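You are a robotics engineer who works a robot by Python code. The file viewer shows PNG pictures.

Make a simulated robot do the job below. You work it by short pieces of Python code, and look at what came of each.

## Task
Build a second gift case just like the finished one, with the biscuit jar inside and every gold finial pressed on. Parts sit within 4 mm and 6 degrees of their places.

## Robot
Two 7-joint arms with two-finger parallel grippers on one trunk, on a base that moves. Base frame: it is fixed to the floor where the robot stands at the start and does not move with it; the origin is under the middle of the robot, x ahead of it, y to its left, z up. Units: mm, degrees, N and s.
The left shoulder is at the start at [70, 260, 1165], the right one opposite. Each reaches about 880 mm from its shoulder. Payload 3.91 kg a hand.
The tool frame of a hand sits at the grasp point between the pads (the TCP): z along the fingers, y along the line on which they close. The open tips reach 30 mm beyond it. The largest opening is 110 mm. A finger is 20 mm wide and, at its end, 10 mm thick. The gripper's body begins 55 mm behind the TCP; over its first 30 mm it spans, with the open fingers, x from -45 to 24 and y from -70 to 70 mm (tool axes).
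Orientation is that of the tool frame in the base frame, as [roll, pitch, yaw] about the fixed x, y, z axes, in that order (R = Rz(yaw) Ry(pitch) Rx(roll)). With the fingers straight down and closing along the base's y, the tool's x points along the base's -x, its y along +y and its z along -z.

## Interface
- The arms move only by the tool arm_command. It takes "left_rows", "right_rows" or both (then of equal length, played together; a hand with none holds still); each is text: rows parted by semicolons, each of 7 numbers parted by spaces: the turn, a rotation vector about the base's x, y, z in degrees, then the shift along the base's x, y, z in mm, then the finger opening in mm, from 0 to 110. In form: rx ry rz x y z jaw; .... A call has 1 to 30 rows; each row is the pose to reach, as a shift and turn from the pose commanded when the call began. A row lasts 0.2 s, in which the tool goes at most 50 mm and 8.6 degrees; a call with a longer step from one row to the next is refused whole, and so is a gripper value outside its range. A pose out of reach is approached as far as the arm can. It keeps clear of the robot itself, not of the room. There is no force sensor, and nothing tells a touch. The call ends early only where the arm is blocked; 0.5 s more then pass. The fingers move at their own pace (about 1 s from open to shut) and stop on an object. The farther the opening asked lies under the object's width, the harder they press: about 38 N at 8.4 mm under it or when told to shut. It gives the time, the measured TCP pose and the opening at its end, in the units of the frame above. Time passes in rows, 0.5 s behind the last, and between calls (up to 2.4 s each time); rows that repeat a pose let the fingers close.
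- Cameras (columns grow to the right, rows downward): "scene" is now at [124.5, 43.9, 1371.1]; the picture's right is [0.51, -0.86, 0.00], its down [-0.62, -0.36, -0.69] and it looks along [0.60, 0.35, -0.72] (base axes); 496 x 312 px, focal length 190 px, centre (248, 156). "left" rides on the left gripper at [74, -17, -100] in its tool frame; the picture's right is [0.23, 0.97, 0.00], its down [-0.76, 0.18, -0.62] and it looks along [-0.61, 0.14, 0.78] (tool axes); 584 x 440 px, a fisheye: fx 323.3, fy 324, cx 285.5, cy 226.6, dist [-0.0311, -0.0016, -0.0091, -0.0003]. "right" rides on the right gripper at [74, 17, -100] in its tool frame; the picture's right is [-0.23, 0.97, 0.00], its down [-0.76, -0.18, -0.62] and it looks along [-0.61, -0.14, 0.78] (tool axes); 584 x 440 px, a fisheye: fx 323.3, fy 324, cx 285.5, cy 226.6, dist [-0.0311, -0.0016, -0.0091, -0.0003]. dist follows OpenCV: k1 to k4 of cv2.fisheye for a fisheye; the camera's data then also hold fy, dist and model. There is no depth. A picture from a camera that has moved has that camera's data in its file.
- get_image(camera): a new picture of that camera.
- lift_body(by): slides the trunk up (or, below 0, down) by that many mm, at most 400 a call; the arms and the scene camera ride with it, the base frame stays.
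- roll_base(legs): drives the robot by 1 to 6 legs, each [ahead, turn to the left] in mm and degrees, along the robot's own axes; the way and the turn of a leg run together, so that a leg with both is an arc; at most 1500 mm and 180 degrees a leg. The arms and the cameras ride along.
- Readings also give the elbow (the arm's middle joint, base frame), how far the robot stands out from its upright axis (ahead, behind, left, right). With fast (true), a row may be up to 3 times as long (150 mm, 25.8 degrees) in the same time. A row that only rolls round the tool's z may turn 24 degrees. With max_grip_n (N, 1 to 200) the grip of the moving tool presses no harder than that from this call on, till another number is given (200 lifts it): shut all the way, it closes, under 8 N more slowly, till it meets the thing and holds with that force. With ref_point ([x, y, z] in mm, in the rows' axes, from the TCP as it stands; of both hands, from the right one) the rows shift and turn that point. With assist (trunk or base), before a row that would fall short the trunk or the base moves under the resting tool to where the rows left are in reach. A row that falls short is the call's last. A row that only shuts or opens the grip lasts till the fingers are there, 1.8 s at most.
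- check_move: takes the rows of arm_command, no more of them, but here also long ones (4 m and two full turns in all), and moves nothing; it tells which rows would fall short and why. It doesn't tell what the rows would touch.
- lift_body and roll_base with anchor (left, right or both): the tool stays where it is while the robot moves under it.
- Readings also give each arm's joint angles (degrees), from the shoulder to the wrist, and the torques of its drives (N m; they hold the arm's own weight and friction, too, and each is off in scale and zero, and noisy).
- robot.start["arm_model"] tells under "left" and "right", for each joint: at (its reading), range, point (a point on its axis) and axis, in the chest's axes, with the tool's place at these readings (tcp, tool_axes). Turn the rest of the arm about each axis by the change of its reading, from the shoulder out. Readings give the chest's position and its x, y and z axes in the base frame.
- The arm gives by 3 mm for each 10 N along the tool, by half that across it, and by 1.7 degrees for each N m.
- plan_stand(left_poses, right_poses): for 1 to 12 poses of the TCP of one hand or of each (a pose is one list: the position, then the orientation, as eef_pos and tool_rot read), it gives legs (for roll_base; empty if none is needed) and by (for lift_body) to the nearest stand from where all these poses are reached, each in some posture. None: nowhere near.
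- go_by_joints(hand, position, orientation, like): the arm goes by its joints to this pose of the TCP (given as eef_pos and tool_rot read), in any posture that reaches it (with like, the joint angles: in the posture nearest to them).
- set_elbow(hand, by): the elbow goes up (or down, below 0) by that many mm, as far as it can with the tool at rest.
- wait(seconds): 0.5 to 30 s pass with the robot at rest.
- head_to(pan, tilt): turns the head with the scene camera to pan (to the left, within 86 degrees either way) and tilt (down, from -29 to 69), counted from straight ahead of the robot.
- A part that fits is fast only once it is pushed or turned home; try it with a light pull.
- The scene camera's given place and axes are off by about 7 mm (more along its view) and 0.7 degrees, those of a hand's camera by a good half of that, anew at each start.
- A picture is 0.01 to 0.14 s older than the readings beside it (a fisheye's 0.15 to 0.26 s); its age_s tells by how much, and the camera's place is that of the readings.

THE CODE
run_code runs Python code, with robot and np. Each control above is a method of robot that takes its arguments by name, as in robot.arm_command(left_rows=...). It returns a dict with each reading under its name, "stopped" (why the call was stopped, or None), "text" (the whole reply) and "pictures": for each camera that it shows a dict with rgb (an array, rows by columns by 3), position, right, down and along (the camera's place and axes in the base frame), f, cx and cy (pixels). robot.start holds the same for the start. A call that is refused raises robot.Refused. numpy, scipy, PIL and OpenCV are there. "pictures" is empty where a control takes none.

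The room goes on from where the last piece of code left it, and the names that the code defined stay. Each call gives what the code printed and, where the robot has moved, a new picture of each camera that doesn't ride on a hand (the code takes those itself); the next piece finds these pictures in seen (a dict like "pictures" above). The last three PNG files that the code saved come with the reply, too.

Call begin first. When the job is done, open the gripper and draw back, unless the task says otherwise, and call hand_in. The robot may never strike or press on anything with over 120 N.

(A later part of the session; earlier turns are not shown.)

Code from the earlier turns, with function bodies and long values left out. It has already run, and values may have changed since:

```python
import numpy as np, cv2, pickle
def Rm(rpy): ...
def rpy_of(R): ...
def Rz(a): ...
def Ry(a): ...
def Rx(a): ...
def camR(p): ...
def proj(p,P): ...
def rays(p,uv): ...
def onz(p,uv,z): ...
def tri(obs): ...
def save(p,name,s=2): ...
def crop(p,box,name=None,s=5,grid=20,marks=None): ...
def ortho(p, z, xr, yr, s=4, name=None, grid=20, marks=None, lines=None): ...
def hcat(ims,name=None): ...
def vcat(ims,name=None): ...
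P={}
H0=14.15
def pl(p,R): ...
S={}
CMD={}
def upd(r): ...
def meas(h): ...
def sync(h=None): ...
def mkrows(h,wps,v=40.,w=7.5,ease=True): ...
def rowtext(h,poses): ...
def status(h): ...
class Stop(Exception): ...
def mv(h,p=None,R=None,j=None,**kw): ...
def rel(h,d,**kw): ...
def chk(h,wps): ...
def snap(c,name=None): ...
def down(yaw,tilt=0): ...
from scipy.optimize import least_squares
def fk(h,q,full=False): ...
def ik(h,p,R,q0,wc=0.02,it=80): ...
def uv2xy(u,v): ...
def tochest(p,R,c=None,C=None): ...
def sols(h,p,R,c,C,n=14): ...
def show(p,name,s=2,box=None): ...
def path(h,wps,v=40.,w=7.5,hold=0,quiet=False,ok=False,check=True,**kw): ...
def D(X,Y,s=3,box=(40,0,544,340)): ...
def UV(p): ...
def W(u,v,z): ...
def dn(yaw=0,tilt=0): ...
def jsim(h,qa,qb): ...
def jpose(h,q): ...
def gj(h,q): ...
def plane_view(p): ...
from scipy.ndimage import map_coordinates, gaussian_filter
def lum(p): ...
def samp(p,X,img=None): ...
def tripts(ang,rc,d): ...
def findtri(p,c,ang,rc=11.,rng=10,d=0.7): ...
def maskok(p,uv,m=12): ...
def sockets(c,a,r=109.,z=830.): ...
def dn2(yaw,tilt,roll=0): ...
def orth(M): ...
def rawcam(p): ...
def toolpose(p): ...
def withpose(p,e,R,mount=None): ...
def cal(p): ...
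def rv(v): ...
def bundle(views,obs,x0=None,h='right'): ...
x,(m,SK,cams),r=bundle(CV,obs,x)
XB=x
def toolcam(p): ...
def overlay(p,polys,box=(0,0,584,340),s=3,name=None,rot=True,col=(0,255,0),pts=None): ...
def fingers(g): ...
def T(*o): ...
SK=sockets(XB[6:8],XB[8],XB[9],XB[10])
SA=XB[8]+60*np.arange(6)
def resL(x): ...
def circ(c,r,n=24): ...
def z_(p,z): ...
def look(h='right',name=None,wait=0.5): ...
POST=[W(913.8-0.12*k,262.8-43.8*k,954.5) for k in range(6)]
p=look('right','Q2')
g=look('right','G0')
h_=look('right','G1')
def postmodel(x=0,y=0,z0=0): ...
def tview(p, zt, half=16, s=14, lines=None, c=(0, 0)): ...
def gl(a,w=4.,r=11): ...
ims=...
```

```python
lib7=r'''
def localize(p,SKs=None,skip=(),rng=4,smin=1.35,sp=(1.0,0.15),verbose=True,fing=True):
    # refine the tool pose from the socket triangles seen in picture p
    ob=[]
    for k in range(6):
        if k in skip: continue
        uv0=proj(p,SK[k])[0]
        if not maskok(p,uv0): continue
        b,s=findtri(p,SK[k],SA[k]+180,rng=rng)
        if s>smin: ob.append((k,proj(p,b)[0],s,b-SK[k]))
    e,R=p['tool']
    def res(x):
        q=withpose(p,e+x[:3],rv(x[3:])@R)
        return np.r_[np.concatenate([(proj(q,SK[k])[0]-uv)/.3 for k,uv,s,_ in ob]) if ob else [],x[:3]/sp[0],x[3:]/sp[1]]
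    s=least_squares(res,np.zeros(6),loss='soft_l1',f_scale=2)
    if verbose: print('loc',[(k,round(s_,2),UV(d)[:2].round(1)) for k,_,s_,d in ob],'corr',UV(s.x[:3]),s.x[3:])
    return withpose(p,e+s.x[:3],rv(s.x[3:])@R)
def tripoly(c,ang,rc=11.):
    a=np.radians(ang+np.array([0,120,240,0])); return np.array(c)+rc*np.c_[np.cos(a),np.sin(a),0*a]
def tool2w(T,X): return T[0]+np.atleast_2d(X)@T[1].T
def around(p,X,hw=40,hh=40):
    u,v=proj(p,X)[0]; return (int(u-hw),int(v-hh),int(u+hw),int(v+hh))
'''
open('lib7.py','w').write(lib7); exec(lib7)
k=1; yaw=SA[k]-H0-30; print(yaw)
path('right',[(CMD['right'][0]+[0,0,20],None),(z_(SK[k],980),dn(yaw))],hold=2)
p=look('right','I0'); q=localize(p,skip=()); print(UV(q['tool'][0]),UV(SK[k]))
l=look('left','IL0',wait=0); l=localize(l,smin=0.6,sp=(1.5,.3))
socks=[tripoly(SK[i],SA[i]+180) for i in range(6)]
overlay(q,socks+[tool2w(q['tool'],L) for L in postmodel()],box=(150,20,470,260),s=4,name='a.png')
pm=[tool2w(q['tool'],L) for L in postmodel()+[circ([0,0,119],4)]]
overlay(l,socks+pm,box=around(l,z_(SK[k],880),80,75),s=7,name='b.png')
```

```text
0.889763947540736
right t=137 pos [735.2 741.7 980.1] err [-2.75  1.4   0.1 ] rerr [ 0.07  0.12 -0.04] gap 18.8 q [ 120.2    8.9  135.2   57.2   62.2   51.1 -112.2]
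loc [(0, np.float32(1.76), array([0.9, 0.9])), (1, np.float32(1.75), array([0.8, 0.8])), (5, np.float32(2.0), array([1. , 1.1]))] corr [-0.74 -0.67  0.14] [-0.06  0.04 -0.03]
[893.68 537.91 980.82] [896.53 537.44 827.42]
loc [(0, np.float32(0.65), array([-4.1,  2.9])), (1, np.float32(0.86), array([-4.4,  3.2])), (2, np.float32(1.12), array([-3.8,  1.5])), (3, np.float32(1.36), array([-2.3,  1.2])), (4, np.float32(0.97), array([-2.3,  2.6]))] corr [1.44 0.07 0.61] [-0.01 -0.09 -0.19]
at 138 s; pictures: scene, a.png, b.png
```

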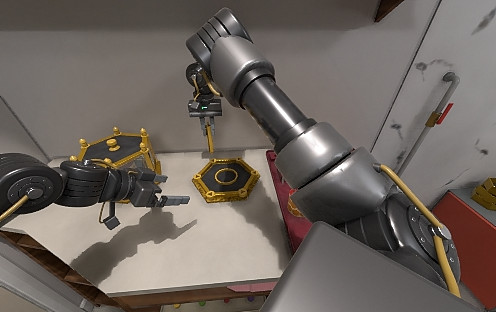

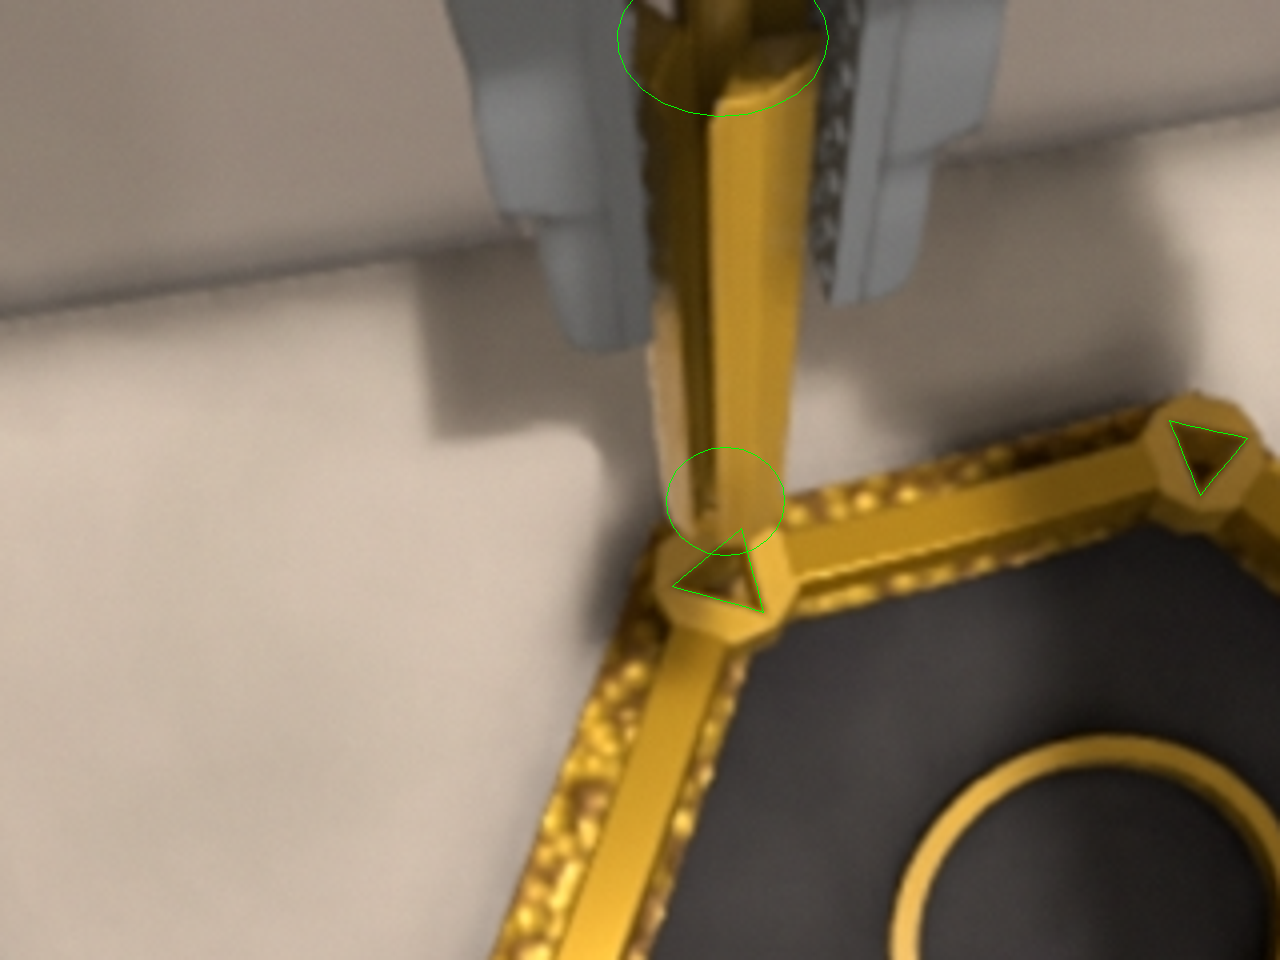

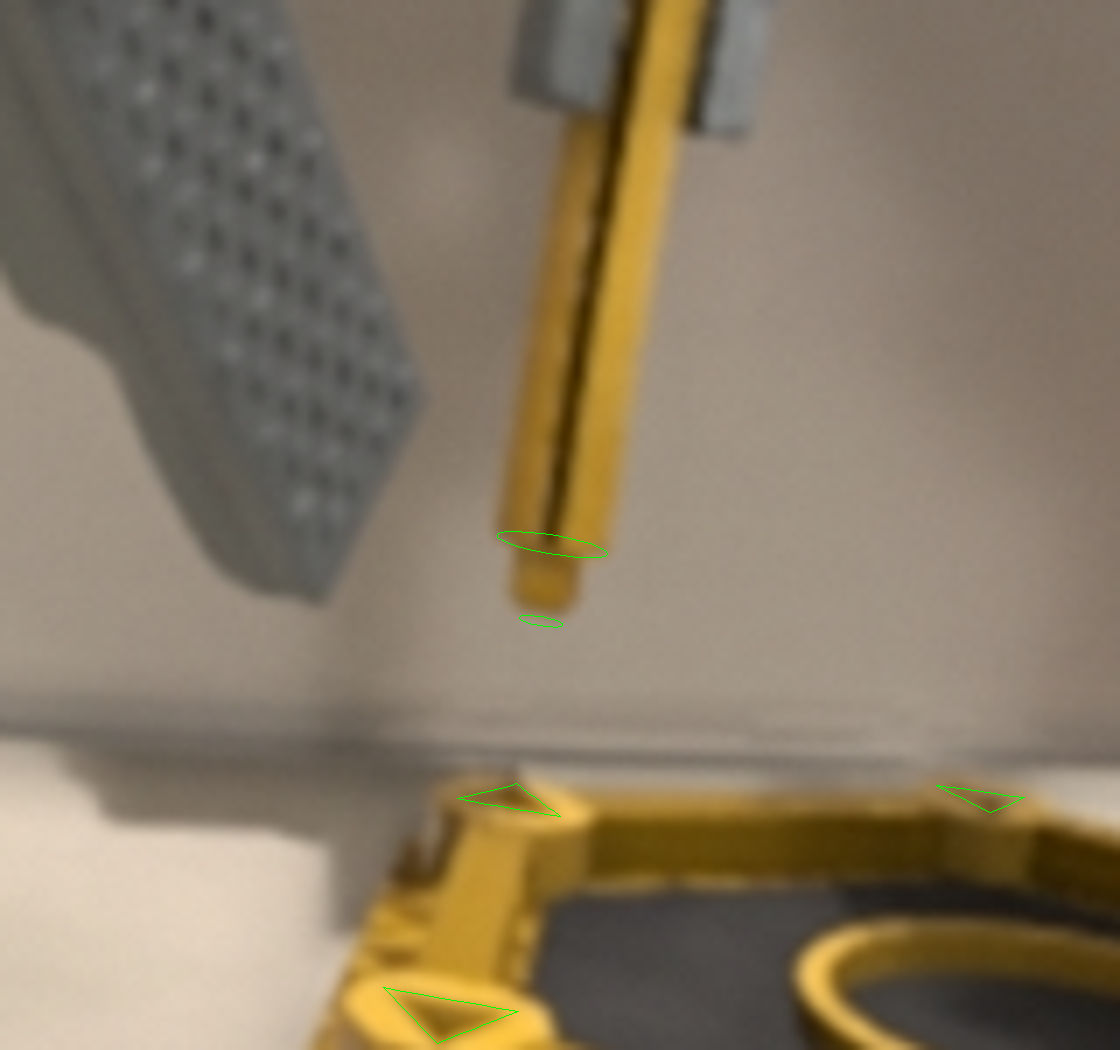

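```python
PX=np.array([-0.6,0,105.])
def align(k,z,skip=(),Xt=None,gain=1.0):
    p=look('right'); q=localize(p,skip=skip,rng=3.5)
    X=tool2w(q['tool'],PX if Xt is None else Xt)[0]; d=SK[k]-X; print('  part-target err uv',UV(-d),'tool rpy',rpy_of(q['tool'][1]))
    return q,d
d=SK[k]-tool2w(q['tool'],PX)[0]
mv('right',z_(CMD['right'][0]+d,948),v=10,hold=2)
q,d=align(k,948,skip=(k,))
def postviews(q,k,name='a.png'):
    l=look('left',wait=0); l=localize(l,smin=0.6,sp=(1.5,.3),skip=(k,),verbose=False)
    pm=[tool2w(q['tool'],L) for L in postmodel(x=PX[0],z0=PX[2]-105)]
    a=overlay(q,socks+pm,box=around(q,SK[k]+[0,0,10],40,50),s=7)
    b=overlay(l,socks+pm,box=around(l,SK[k]+[0,0,15],40,50),s=7)
    return hcat([a,b],name)
postviews(q,k)
```

```text
right t=139 pos [740.  738.3 949.3] err [-0.38 -2.04  1.3 ] rerr [ 0.1   0.03 -0.04] gap 18.8 q [ 117.     8.5  133.6   58.1   61.5   46.9 -113.7]
loc [(0, np.float32(1.89), array([0.9, 0.8])), (5, np.float32(2.0), array([1.5, 1.1]))] corr [-1.01 -0.28  0.66] [-0.06  0.04 -0.07]
  part-target err uv [ 1.03 -2.22 17.12] tool rpy [ 179.94   -0.06 -165.  ]
at 139 s; pictures: scene, a.png
```

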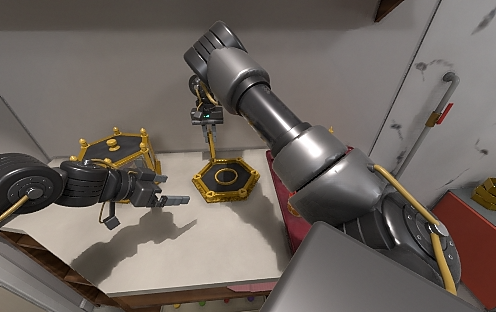

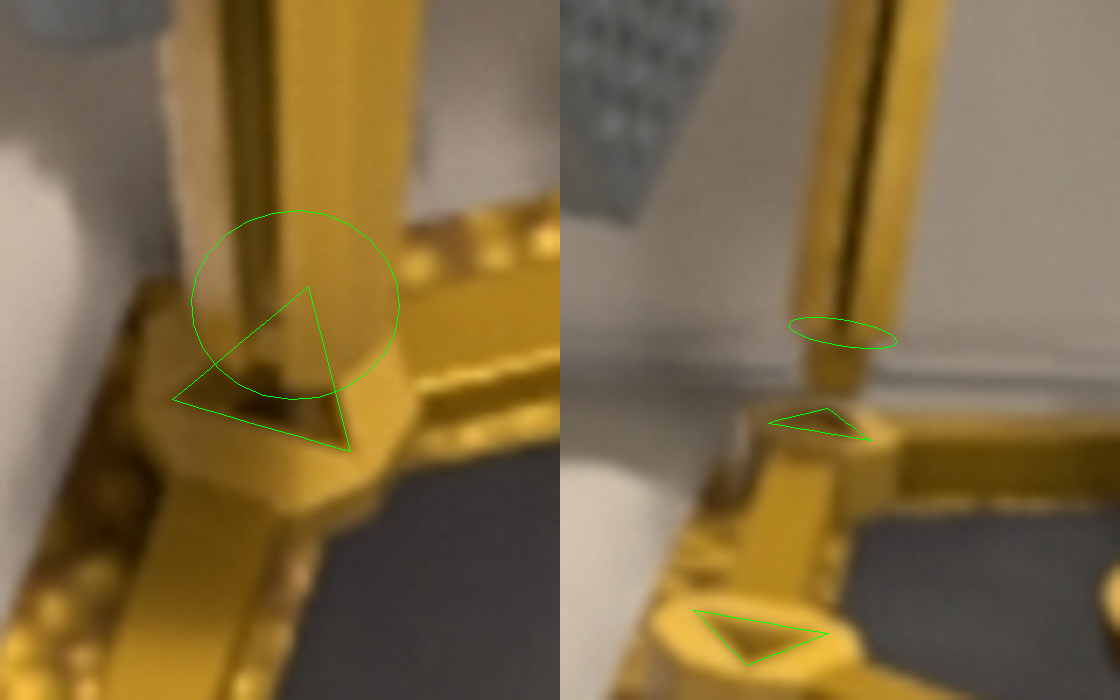

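```python
for it in range(4):
    if np.hypot(d[0],d[1])<0.6: break
    rel('right',[d[0]*.8,d[1]*.8,0],hold=2)
    q,d=align(k,948,skip=(k,))
postviews(q,k)
```

```text
right t=140 pos [739.7 741.8 949.1] err [ 0.55 -0.06  1.1 ] rerr [ 0.1   0.03 -0.04] gap 18.8 q [ 116.9    8.4  133.8   58.    61.4   47.  -113.4]
loc [(0, np.float32(1.92), array([1.6, 1.3])), (5, np.float32(2.0), array([1.9, 1.3]))] corr [-1.42 -0.86  0.32] [-0.06  0.04 -0.08]
  part-target err uv [ 0.68 -0.35 16.47] tool rpy [ 179.94   -0.08 -165.1 ]
right t=141 pos [739.7 741.7 949.2] err [ 1.15 -0.29  1.2 ] rerr [ 0.1   0.03 -0.04] gap 18.8 q [ 116.9    8.4  133.8   58.    61.4   47.  -113.4]
loc [(0, np.float32(1.91), array([1.3, 1.2])), (5, np.float32(1.99), array([1.8, 1.2]))] corr [-1.3  -0.69  0.5 ] [-0.06  0.03 -0.1 ]
  part-target err uv [ 0.83 -0.18 16.7 ] tool rpy [ 179.94   -0.07 -165.12]
right t=142 pos [738.4 741.1 948.3] err [ 0.53 -0.87  0.3 ] rerr [ 0.1   0.03 -0.04] gap 18.8 q [ 116.9    8.3  133.8   58.    61.4   46.9 -113.3]
loc [(0, np.float32(1.84), array([1.1, 0.4])), (5, np.float32(2.01), array([1.5, 0.5]))] corr [-1.04 -0.19  0.26] [-0.03  0.04 -0.07]
  part-target err uv [-0.11  0.8  16.27] tool rpy [ 179.88   -0.04 -165.04]
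right t=144 pos [737.3 740.7 949. ] err [-0.82 -0.67  1.  ] rerr [ 0.1   0.03 -0.04] gap 18.8 q [ 117.     8.2  133.6   58.4   61.5   46.7 -113.5]
loc [(0, np.float32(1.83), array([0.9, 0.9])), (5, np.float32(2.01), array([1.4, 0.9]))] corr [-0.89 -0.44  0.5 ] [-0.04  0.02 -0.09]
  part-target err uv [-0.37 -0.06 16.45] tool rpy [ 179.91   -0.04 -165.11]
at 144 s; pictures: scene, a.png
```

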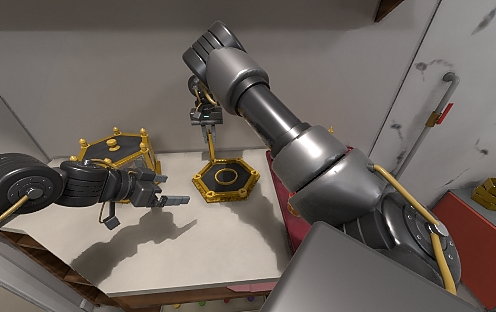

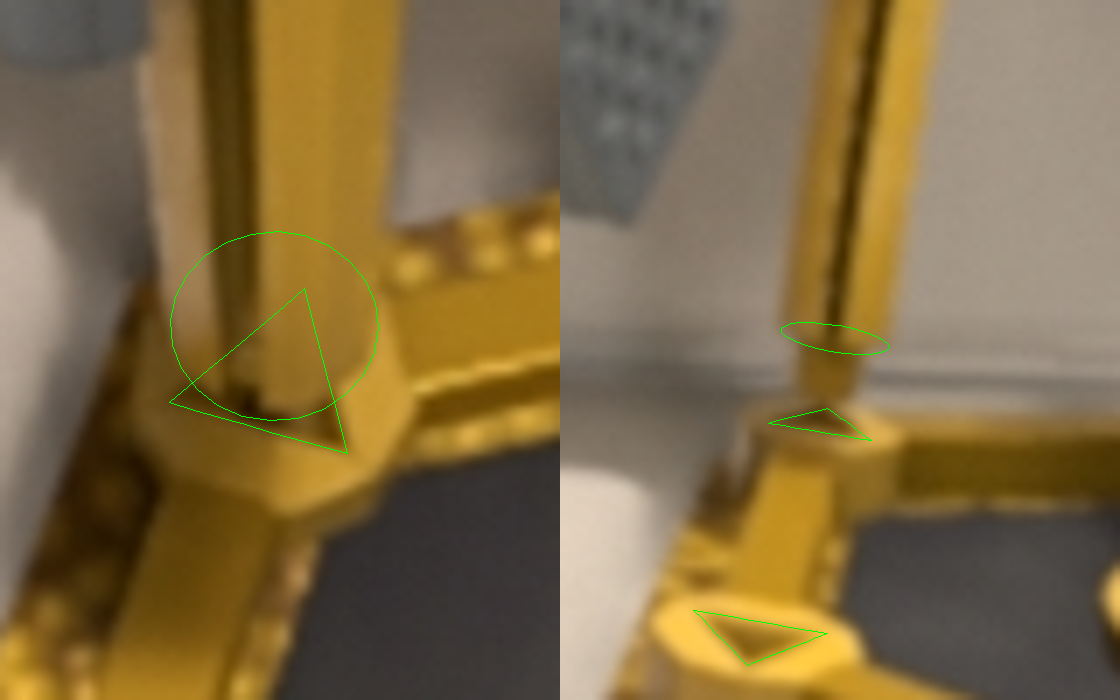

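```python
for dz in (-9,-7,-3):
    rel('right',[0,0,dz],v=2.5,hold=1)
    q,d=align(k,0,skip=(k,)); print(S['right_joint torques'])
postviews(q,k)
```

```text
right t=145 pos [738.2 739.7 939.9] err [ 0.08 -1.67  0.9 ] rerr [ 0.07  0.12 -0.04] gap 18.8 q [ 116.     8.1  133.3   58.5   61.3   45.6 -113.8]
loc [(0, np.float32(1.82), array([0.6, 0.3])), (5, np.float32(2.05), array([1.1, 0.4]))] corr [-0.7   0.13  0.56] [-0.03  0.03 -0.07]
  part-target err uv [ 0.25 -1.19  7.4 ] tool rpy [ 179.91   -0.07 -165.02]
[24.75, -4.68, -1.75, -4.63, -0.11, 0.03, 0.05]
right t=147 pos [739.2 740.9 933.9] err [ 1.08 -0.47  1.9 ] rerr [0.29 0.08 0.06] gap 18.8 q [ 115.5    7.9  133.    58.9   61.1   44.6 -114.1]
loc [(0, np.float32(1.79), array([1.7, 0.8])), (5, np.float32(2.09), array([2.3, 0.6]))] corr [-1.64 -0.38  0.41] [-0.03  0.02 -0.15]
  part-target err uv [ 0.01 -0.32  1.94] tool rpy [ 179.79   -0.06 -165.05]
[23.78, -4.33, -3.03, -4.72, -0.25, 0.05, 0.04]
right t=148 pos [737.6 739.8 932.3] err [-0.52 -1.57  3.3 ] rerr [ 0.1   0.03 -0.04] gap 18.8 q [ 115.2    7.9  133.    58.7   61.    44.5 -114. ]
loc [(0, np.float32(1.81), array([0.6, 0.6])), (5, np.float32(2.09), array([0.9, 0.7]))] corr [-0.62 -0.25  0.37] [-0.03  0.02 -0.04]
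  part-target err uv [ 0.   -0.42 -0.16] tool rpy [ 179.91   -0.03 -165.03]
[22.54, -4.23, -2.57, -3.98, -0.09, -0.07, 0.0]
at 149 s; pictures: scene, a.png
```

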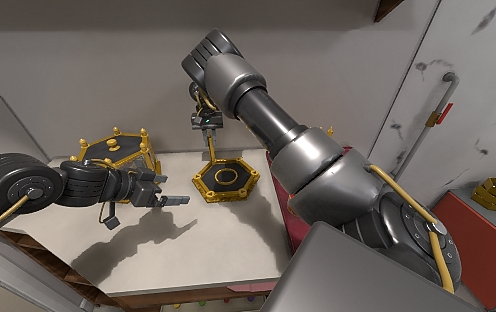

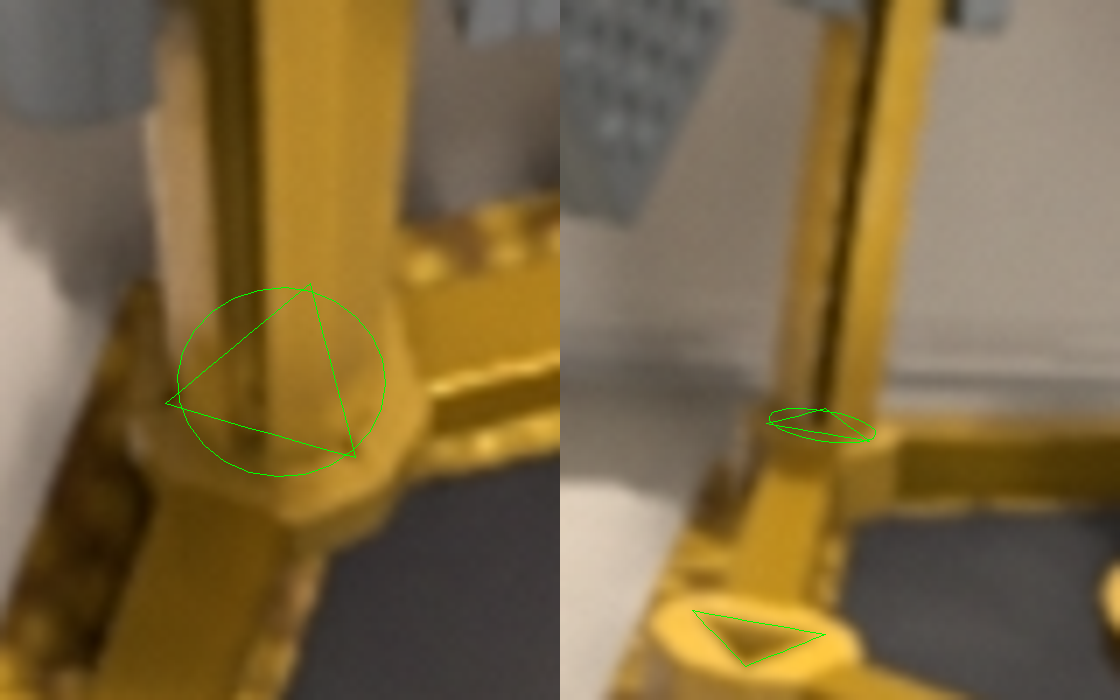

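```python
for dz in (-2.5,-2.5):
    rel('right',[0,0,dz],v=2.5,hold=1)
    q,d=align(k,0,skip=(k,)); print(S['right_joint torques'])
hcat([overlay(toolcam(q),postmodel(),box=(240,90,380,320),s=4),postviews(q,k,None)],'a.png')
```

```text
right t=149 pos [737.3 739.8 932.2] err [-0.82 -1.57  5.7 ] rerr [ 0.12 -0.07 -0.04] gap 18.8 q [ 115.1    7.8  132.9   58.7   61.    44.4 -114.1]
loc [(0, np.float32(1.81), array([-0.5,  1.4])), (5, np.float32(2.08), array([0.4, 1.6]))] corr [-0.08 -0.39  1.18] [-0.06 -0.01 -0.05]
  part-target err uv [-0.11 -0.36 -0.07] tool rpy [ 179.93    0.13 -164.98]
[19.44, -4.41, -2.34, -2.74, 0.05, 0.02, -0.01]
right t=150 pos [739.4 740.2 931.7] err [ 1.28 -1.17  7.7 ] rerr [ 0.13 -0.48  0.06] gap 18.8 q [ 115.     7.7  132.7   58.9   60.9   44.  -114.2]
loc [(0, np.float32(1.8), array([1.9, 0.3])), (5, np.float32(2.09), array([2.6, 0.8]))] corr [-1.97  0.14  0.65] [-0.07  0.08 -0.08]
  part-target err uv [ 0.22 -0.66 -0.45] tool rpy [ 179.97    0.25 -165.06]
[15.73, -3.29, -0.7, -1.66, 0.0, 0.06, 0.05]
at 151 s; pictures: scene, a.png
```

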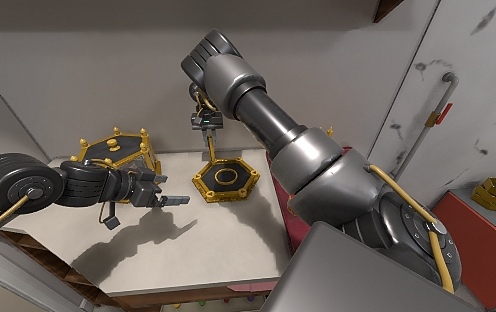

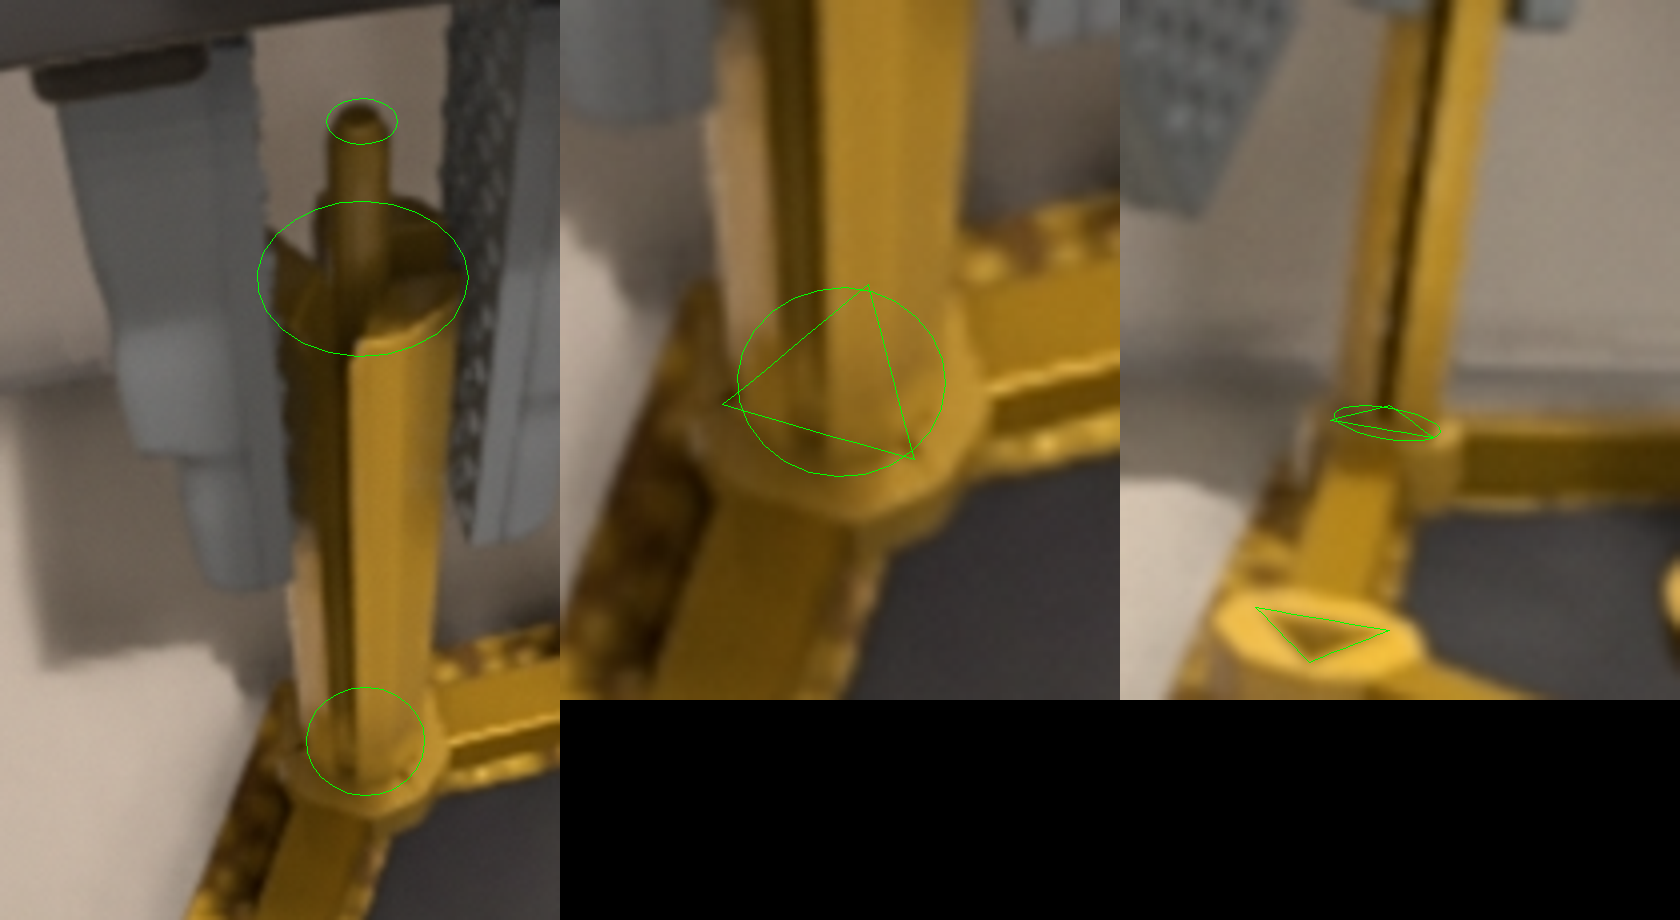

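```python
mv('right',z_(CMD['right'][0],933.5),v=2.5,hold=1); q,d=align(k,0,skip=(k,)); print(S['right_joint torques'])
mv('right',z_(CMD['right'][0],925.5),v=2.5,hold=1); q,d=align(k,0,skip=(k,)); print(S['right_joint torques'])
mv('right',z_(CMD['right'][0],930.5),v=2.5)
mv('right',None,None,j=30,hold=1)
mv('right',z_(CMD['right'][0],1010),v=20,hold=1)
p=look('right'); q=localize(p,skip=(k,))
def stand(k): return [circ(SK[k],10),circ(SK[k]+[0,0,114],10),circ(SK[k]+[0,0,133],3)]
l=localize(look('left',wait=0),smin=0.6,sp=(1.5,.3),skip=(k,),verbose=False)
hcat([overlay(q,stand(k),box=around(q,SK[k]+[0,0,70],45,80),s=6),overlay(l,stand(k),box=around(l,SK[k]+[0,0,70],45,80),s=6)],'a.png')
```

```text
right t=152 pos [737.5 738.9 932.3] err [-0.62 -2.47 -1.2 ] rerr [ 0.03 -0.1   0.06] gap 18.8 q [ 115.4    7.7  132.7   58.9   61.4   44.5 -113.8]
loc [(0, np.float32(1.81), array([0.5, 0.3])), (5, np.float32(2.08), array([1.4, 0.7]))] corr [-0.81  0.39  1.  ] [-0.04  0.04 -0.08]
  part-target err uv [-0.44 -0.69  1.3 ] tool rpy [ 179.94    0.   -165.03]
[23.65, -4.92, -2.96, -4.42, -0.05, -0.07, 0.01]
right t=153 pos [737.9 739.  932. ] err [-0.22 -2.37  6.5 ] rerr [ 0.15 -0.17  0.06] gap 18.8 q [ 115.     7.7  132.6   58.7   61.3   44.1 -113.9]
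loc [(0, np.float32(1.82), array([0.7, 0. ])), (5, np.float32(2.09), array([1.2, 0.1]))] corr [-0.76  0.23  0.38] [-0.02  0.03 -0.07]
  part-target err uv [-0.42 -0.38 -0.26] tool rpy [ 179.95    0.18 -164.99]
[18.54, -3.62, -1.3, -3.39, 0.06, -0.03, 0.05]
right t=155 pos [738.3 739.1 932.1] err [ 0.18 -2.27  1.6 ] rerr [ 0.19  0.05 -0.14] gap 18.8 q [ 115.1    7.8  132.6   58.7   61.5   44.3 -113.7]
right t=156 pos [738.2 739.5 931.9] err [ 0.08 -1.87  1.4 ] rerr [ 0.17  0.15 -0.14] gap 30.2 q [ 115.1    7.8  132.7   58.6   61.5   44.4 -113.7]
right t=157 pos [ 739.2  739.2 1010. ] err [ 1.08 -2.17  0.  ] rerr [ 0.17  0.15 -0.14] gap 30.2 q [ 122.1   11.1  136.7   52.6   65.7   56.1 -108. ]
loc [(0, np.float32(1.74), array([0.9, 0.4])), (5, np.float32(1.93), array([0.9, 0.4]))] corr [-0.67 -0.29 -0.02] [-0.03  0.04 -0.03]
at 157 s; pictures: scene, a.png
```

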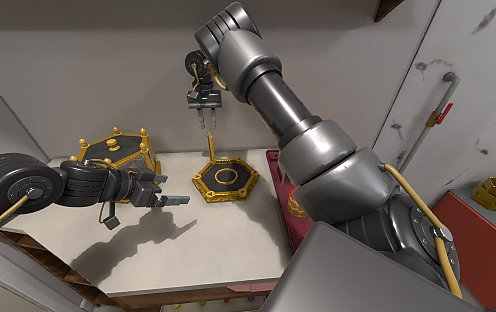

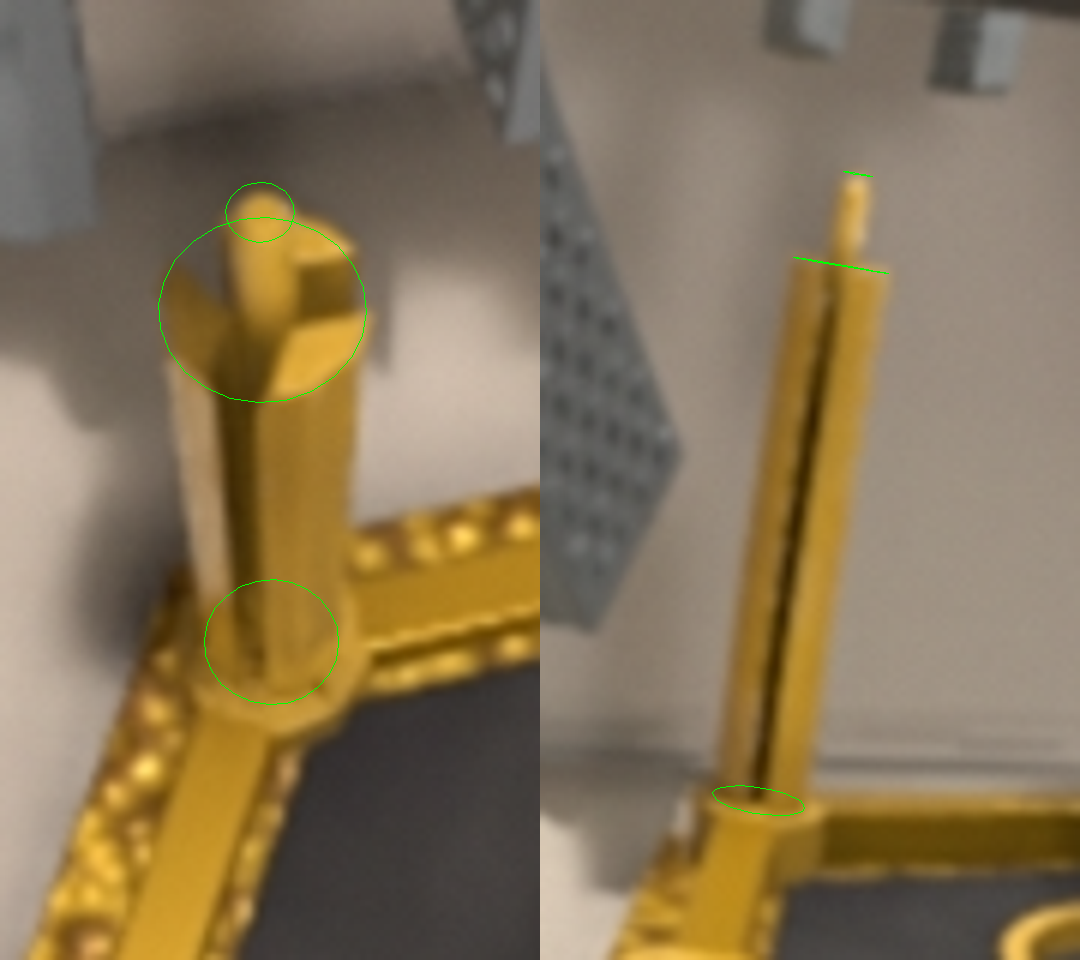

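```python
lib8=r'''
def chroma(p):
    if 'chr' not in p:
        a=p['rgb'].astype(np.float32); p['chr']=gaussian_filter((a[...,0]-a[...,2])/(a[...,0]+a[...,2]+25),0.5)
    return p['chr']
def bright(p):
    if 'brt' not in p:
        a=p['rgb'].astype(np.float32); p['brt']=gaussian_filter(.5*a[...,0]+.5*a[...,1],0.5)
    return p['brt']
def edge1(p,X,N,img,rng=3.,step=0.1,pol=1):
    # strongest fall (pol=1) of img along direction N through X; returns offsets (mm) and strength
    t=np.arange(-rng,rng+1e-6,step); v=samp(p,X[:,None]+t[None,:,None]*N[:,None],img)
    from scipy.ndimage import gaussian_filter1d
    g=-pol*gaussian_filter1d(v,0.45/step,axis=1,order=1)/step; i=g.argmax(1)
    ok=(i>1)&(i<len(t)-2)
    return t[i],np.where(ok,g.max(1),0)
def ringobs(p,c,ro,ri,zt,rng=2.5):
    a=np.radians(np.arange(0,360,10)); N=np.c_[np.cos(a),np.sin(a),0*a]; C=np.array([c[0],c[1],zt]); out=[]
    for r,pol in ((ro,1),(ri,-1)):
        X=C+r*N; face=((p['position']-X)*N).sum(1)*pol<0
        t,s=edge1(p,X,N,bright(p),rng=rng,pol=pol); uv=proj(p,X+t[:,None]*N)
        for i in range(len(a)):
            if face[i] and s[i]>12 and maskok(p,uv[i],4): out.append((pol,uv[i]))
    return out
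'''
open('lib8.py','w').write(lib8); exec(lib8)
RO=[]
for cm in cams:
    RO.append(ringobs(cm,XB[6:8],42.5,37.5,821,rng=3))
def rres(x):
    r=[]
    for cm,o in zip(cams,RO):
        X=onz(cm,[u for _,u in o],x[4]); pol=np.array([q for q,_ in o]); r.append(np.linalg.norm(X[:,:2]-x[:2],axis=1)-np.where(pol>0,x[2],x[3]))
    return np.concatenate(r)
s=least_squares(rres,np.r_[XB[6:8],42.5,37.5,821],loss='soft_l1',f_scale=.3); print(s.x,XB[6:8],np.median(np.abs(s.fun)),len(s.fun)); RING=s.x
def pinpos(p,zt=-20,x=0):
    q=toolcam(p); ys=np.arange(-8,8.01,.1); out=[]
    for z in (zt-2,zt,zt+2):
        v=samp(q,np.c_[np.full(len(ys),x),ys,np.full(len(ys),z)],chroma(q)); w=np.clip(v-(v.max()+np.percentile(v,20))/2,0,None)>0
        out.append(ys[w].mean())
    return np.array(out)
print(pinpos(P['Q2']),pinpos(P['G0']),pinpos(P['G1']))
```

```text
[660.92 663.16  42.89  37.76 821.46] [660.8  663.05] 0.11585292884926446 532
[1.25 1.4  1.3 ] [0.3 0.6 0.5] [0.25 0.4  0.1 ]
at 157 s; pictures: none, as the robot has not moved
```

```python
lib9=r'''
FILLED=set()
def localize(p,skip=(),rng=3.5,smin=1.35,sp=(1.0,0.15),verbose=True,ring=True):
    ob=[]
    for k in range(6):
        if k in skip or k in FILLED: continue
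        if not maskok(p,proj(p,SK[k])[0]): continue
        b,s=findtri(p,SK[k],SA[k]+180,rng=rng)
        if s>smin: ob.append((k,proj(p,b)[0],s,b-SK[k]))
    ro=ringobs(p,RING[:2],RING[2],RING[3],RING[4],rng=2.5) if ring else []
    if len(ro)<8: ro=[]
    e,R=p['tool']; pol=np.array([q for q,_ in ro]); ruv=[u for _,u in ro]
    def res(x):
        q=withpose(p,e+x[:3],rv(x[3:])@R)
        rr=(np.linalg.norm(onz(q,ruv,RING[4])[:,:2]-RING[:2],axis=1)-np.where(pol>0,RING[2],RING[3]))/.5 if ro else []
        return np.r_[np.concatenate([(proj(q,SK[k])[0]-uv)/.3 for k,uv,s,_ in ob]) if ob else [],rr,x[:3]/sp[0],x[3:]/sp[1]]
    s=least_squares(res,np.zeros(6),loss='soft_l1',f_scale=1.5)
    if verbose: print('  loc',[(k,UV(d)[:2].round(1)) for k,_,s_,d in ob],'ring',len(ro),'corr',UV(s.x[:3]),s.x[3:],'medres %.2f'%np.median(np.abs(s.fun[:-6])) if len(s.fun)>6 else '')
    return withpose(p,e+s.x[:3],rv(s.x[3:])@R)
def pickpost(i):
    global PX
    c0=CMD['right'][0]
    path('right',[(z_(c0,max(c0[2],1010)),None,30),(z_(POST[i],1010),dn(0),30)],hold=1,quiet=True)
    mv('right',z_(POST[i],990),hold=1,quiet=True)
    p=look('right'); d=POST[i]-p['tool'][0]; print('  above err',UV(-d)[:2])
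    assert np.hypot(*d[:2])<5
    mv('right',z_(CMD['right'][0]+d*.5,926),v=20,hold=1,quiet=True)
    for it in range(3):
        p=look('right'); y=np.median(pinpos(p))-0.3; du=UV(POST[i]-p['tool'][0])[0]; print('  pin y %.2f du %.2f z %.1f'%(y,du,p['tool'][0][2]))
        if abs(y)<0.9 and abs(du)<1.2: break
        assert abs(y)<4
        rel('right',W(du*.7,y*.7,0),quiet=True,hold=1)
    mv('right',None,None,j=0,hold=1,quiet=True)
    g=look('right'); 
    X=(g['tool'][1].T@(z_(POST[i],821)-g['tool'][0])+p['tool'][1].T@(z_(POST[i],821)-p['tool'][0]))/2; PX=np.array([X[0],0,X[2]]); print('  gap',g['gap'],'PX',X)
    assert 17.5<g['gap']<20
    rel('right',[0,0,25],v=5,quiet=True); mv('right',z_(CMD['right'][0],1000),hold=1,quiet=True)
    return g
def sockyaw(k): return (SA[k]-H0-30+100)%120-100
def hover(k,z=950,tol=0.7):
    R=dn(sockyaw(k))
    mv('right',z_(SK[k]-R@PX,990),R,hold=1,quiet=True)
    q,d=align(k,0)
    mv('right',z_(CMD['right'][0]+d*.6,z),v=15,hold=1,quiet=True)
    for it in range(5):
        q,d=align(k,0,skip=(k,))
        if np.hypot(d[0],d[1])<tol: break
        rel('right',[d[0]*.65,d[1]*.65,0],hold=1,quiet=True)
    return q
'''
open('lib9.py','w').write(lib9); exec(lib9)
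FILLED={1}
print([round(sockyaw(k),1) for k in range(6)])
g=pickpost(1)
k=0
path('right',[(W(910,400,1000),dn(-40))])
q=hover(k)
hcat([overlay(toolcam(q),postmodel(x=PX[0],z0=PX[2]-105),box=(240,90,380,320),s=3),postviews(q,k,None)],'a.png')
```

```text
[np.float64(-59.1), np.float64(0.9), np.float64(-59.1), np.float64(0.9), np.float64(-59.1), np.float64(0.9)]
  above err [ 0.49 -3.  ]
  pin y -1.97 du 1.24 z 926.2
  pin y 0.20 du 0.55 z 927.3
  gap 19.1 PX [ -0.57  -0.04 106.08]
right t=170 pos [ 783.3  608.6 1001. ] err [-1.31 -1.72  1.  ] rerr [ 0.45  0.01 -0.05] gap 19.1 q [128.3  14.9 126.1  71.5  55.8  48.8 -94. ]
  loc [(0, array([ 0.3, -0.5])), (4, array([ 0.9, -0.1])), (5, array([ 0.2, -0.3]))] ring 23 corr [-0.35  0.49  0.44] [0.04 0.06 0.11] medres 0.13
  part-target err uv [-2.8  -1.5  58.57] tool rpy [-179.86   -0.13  134.92]
  loc [(4, array([ 1.7, -0.6])), (5, array([ 1.3, -0.1]))] ring 24 corr [-1.11  0.62  0.48] [-0.01  0.04 -0.03] medres 0.13
  part-target err uv [-1.39  1.03 17.65] tool rpy [-179.86   -0.09  134.82]
  loc [(4, array([1.6, 0. ])), (5, array([0.9, 0.7]))] ring 24 corr [-0.61  0.14  0.9 ] [-0.03  0.04 -0.02] medres 0.13
  part-target err uv [-0.15 -0.18 17.24] tool rpy [-179.89   -0.05  134.83]
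at 175 s; pictures: scene, a.png
```

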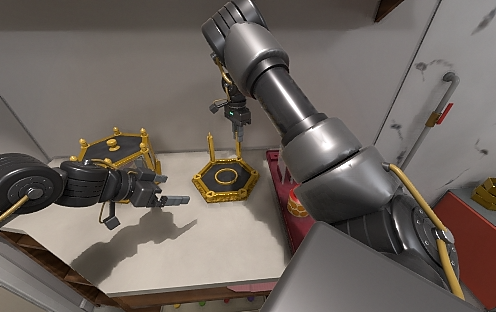

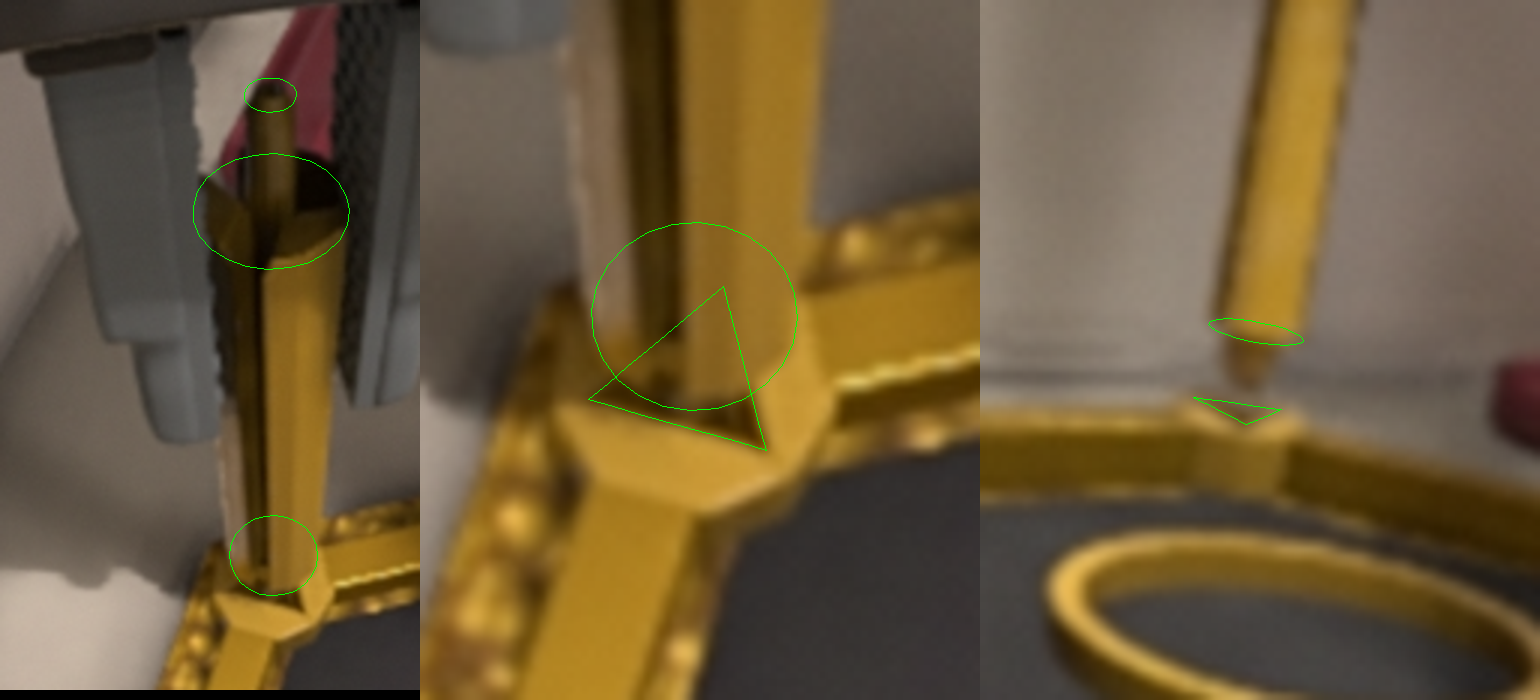

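```python
def insertpost(k):
    zs=SK[k][2]+PX[2]
    mv('right',z_(CMD['right'][0],zs+6),v=2.5,hold=1,quiet=True); q,d=align(k,0,skip=(k,))
    lag=q['tool'][0][2]-CMD['right'][0][2]; print('  lag',lag)
    if lag>3.5: raise Stop('peg did not enter')
    mv('right',z_(CMD['right'][0]+d*.5,zs-7),v=2.5,hold=1,quiet=True); q,d=align(k,0,skip=(k,))
    print('  pressed: height above seat %.2f'%-d[2], S['right_joint torques'])
    if -d[2]>1.3: raise Stop('not seated')
    mv('right',z_(CMD['right'][0],zs-1.5),v=3,quiet=True)
    mv('right',None,None,j=30,hold=1,quiet=True)
    mv('right',z_(CMD['right'][0],1015),v=20,hold=1,quiet=True)
    FILLED.add(k)
    q=localize(look('right'))
    l=localize(look('left',wait=0),smin=0.6,sp=(1.5,.3),verbose=False)
    return hcat([overlay(q,stand(k),box=around(q,SK[k]+[0,0,70],45,80),s=4),overlay(l,stand(k),box=around(l,SK[k]+[0,0,70],45,80),s=4)])
insertpost(k).save('a.png')
g=pickpost(2)
k=2
path('right',[(W(910,300,1000),dn(0)),(W(860,380,1000),dn(-20)),(W(800,450,1000),dn(-50))])
q=hover(k)
hcat([overlay(toolcam(q),postmodel(x=PX[0],z0=PX[2]-105),box=(240,90,380,320),s=3),postviews(q,k,None)],'b.png')
```

```text
loc [(4, array([ 1.4, -1.2])), (5, array([ 1.1, -0.7]))] ring 23 corr [-0.94  0.95  0.37] [ 0.02  0.03 -0.05] medres 0.12
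  part-target err uv [ 0.28 -1.03  8.34] tool rpy [-179.88   -0.04  134.81]
  lag 2.336192823630313
  loc [(4, array([ 1.8, -1.2])), (5, array([ 1.4, -0.7]))] ring 23 corr [-1.25  1.04  0.41] [ 0.02  0.03 -0.04] medres 0.14
  part-target err uv [ 0.23 -0.07 -1.74] tool rpy [179.97   0.04 134.83]
  pressed: height above seat -1.74 [17.67, -6.03, -2.21, -3.08, 0.03, -0.14, -0.02]
  loc [(4, array([ 0.9, -0.5])), (5, array([ 0.6, -0.7]))] ring 24 corr [-0.51  0.43 -0.1 ] [0.03 0.06 0.01] medres 0.14
  above err [-0.82 -1.5 ]
  pin y -0.85 du -0.68 z 926.0
  gap 18.7 PX [ -0.33  -0.64 104.93]
right t=194 pos [ 665.8  630.3 1001.6] err [ 0.08 -1.62  1.6 ] rerr [-0.    0.    0.05] gap 18.7 q [131.4  -4.6 121.2  98.3  57.   37.  -87.7]
  loc [(2, array([1.1, 1.1])), (3, array([0.9, 0.8])), (4, array([1.1, 0.8]))] ring 18 corr [-0.9  -0.82  0.08] [-0.01 -0.01 -0.01] medres 0.22
  part-target err uv [-1.02 -3.5  59.69] tool rpy [-179.9     0.01  135.15]
  loc [(3, array([-0.2,  1. ])), (4, array([-0.4,  1. ]))] ring 11 corr [ 0.38 -0.49  0.49] [ 0.   -0.    0.05] medres 0.21
  part-target err uv [-1.17  0.33 20.07] tool rpy [-179.9    -0.06  135.17]
  loc [(3, array([0.6, 1.2])), (4, array([0.3, 1.6]))] ring 13 corr [-0.11 -0.44  0.95] [-0.03  0.01  0.04] medres 0.18
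  part-target err uv [ 0.03 -0.76 19.69] tool rpy [-179.85   -0.02  135.15]
  loc [(3, array([0.9, 0.6])), (4, array([0.9, 0.8]))] ring 13 corr [-0.46 -0.32  0.62] [ 0.01  0.01 -0.04] medres 0.26
  part-target err uv [ 0.42 -0.12 19.35] tool rpy [-179.89   -0.06  135.07]
at 201 s; pictures: scene, a.png, b.png
```

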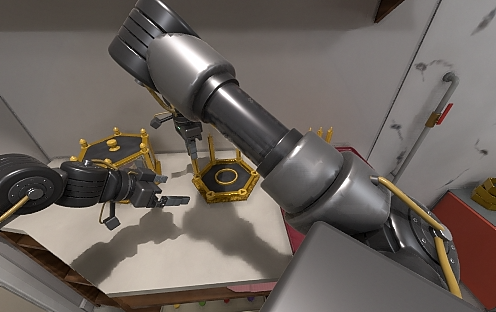

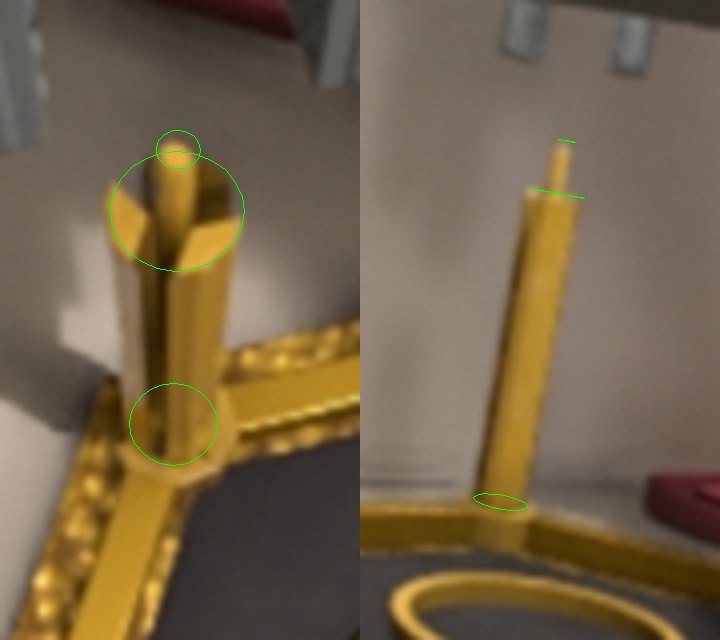

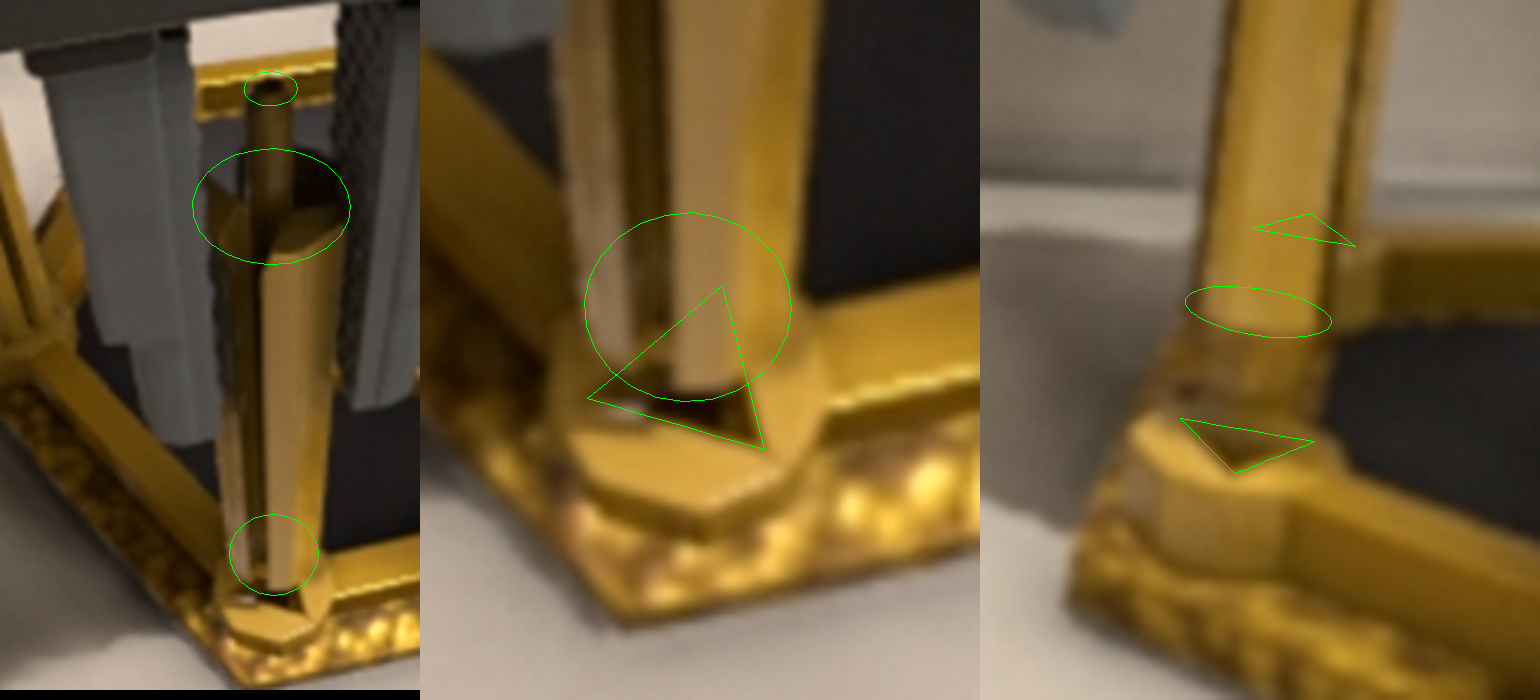

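```python
l=localize(look('left',wait=0),smin=0.6,sp=(1.5,.3),skip=())
pm=[tool2w(q['tool'],L) for L in postmodel(x=PX[0],z0=PX[2]-105)+[circ([PX[0],0,z],10) for z in (40,70)]]
a=overlay(l,socks+pm+stand(1)+stand(0)+[circ(z_(RING,RING[4]),RING[2])],box=(230,80,450,280),s=6,name='a.png')
show(l,'b.png',s=8,box=(330,100,430,230))
```

```text
loc [(2, array([-2.1,  1.1])), (3, array([-1.6,  0.8])), (4, array([-1.4,  1.7])), (5, array([-3.1,  3.7]))] ring 25 corr [ 1.33 -0.01  0.53] [-0.05  0.11 -0.14] medres 0.37
at 201 s; pictures: a.png, b.png
```

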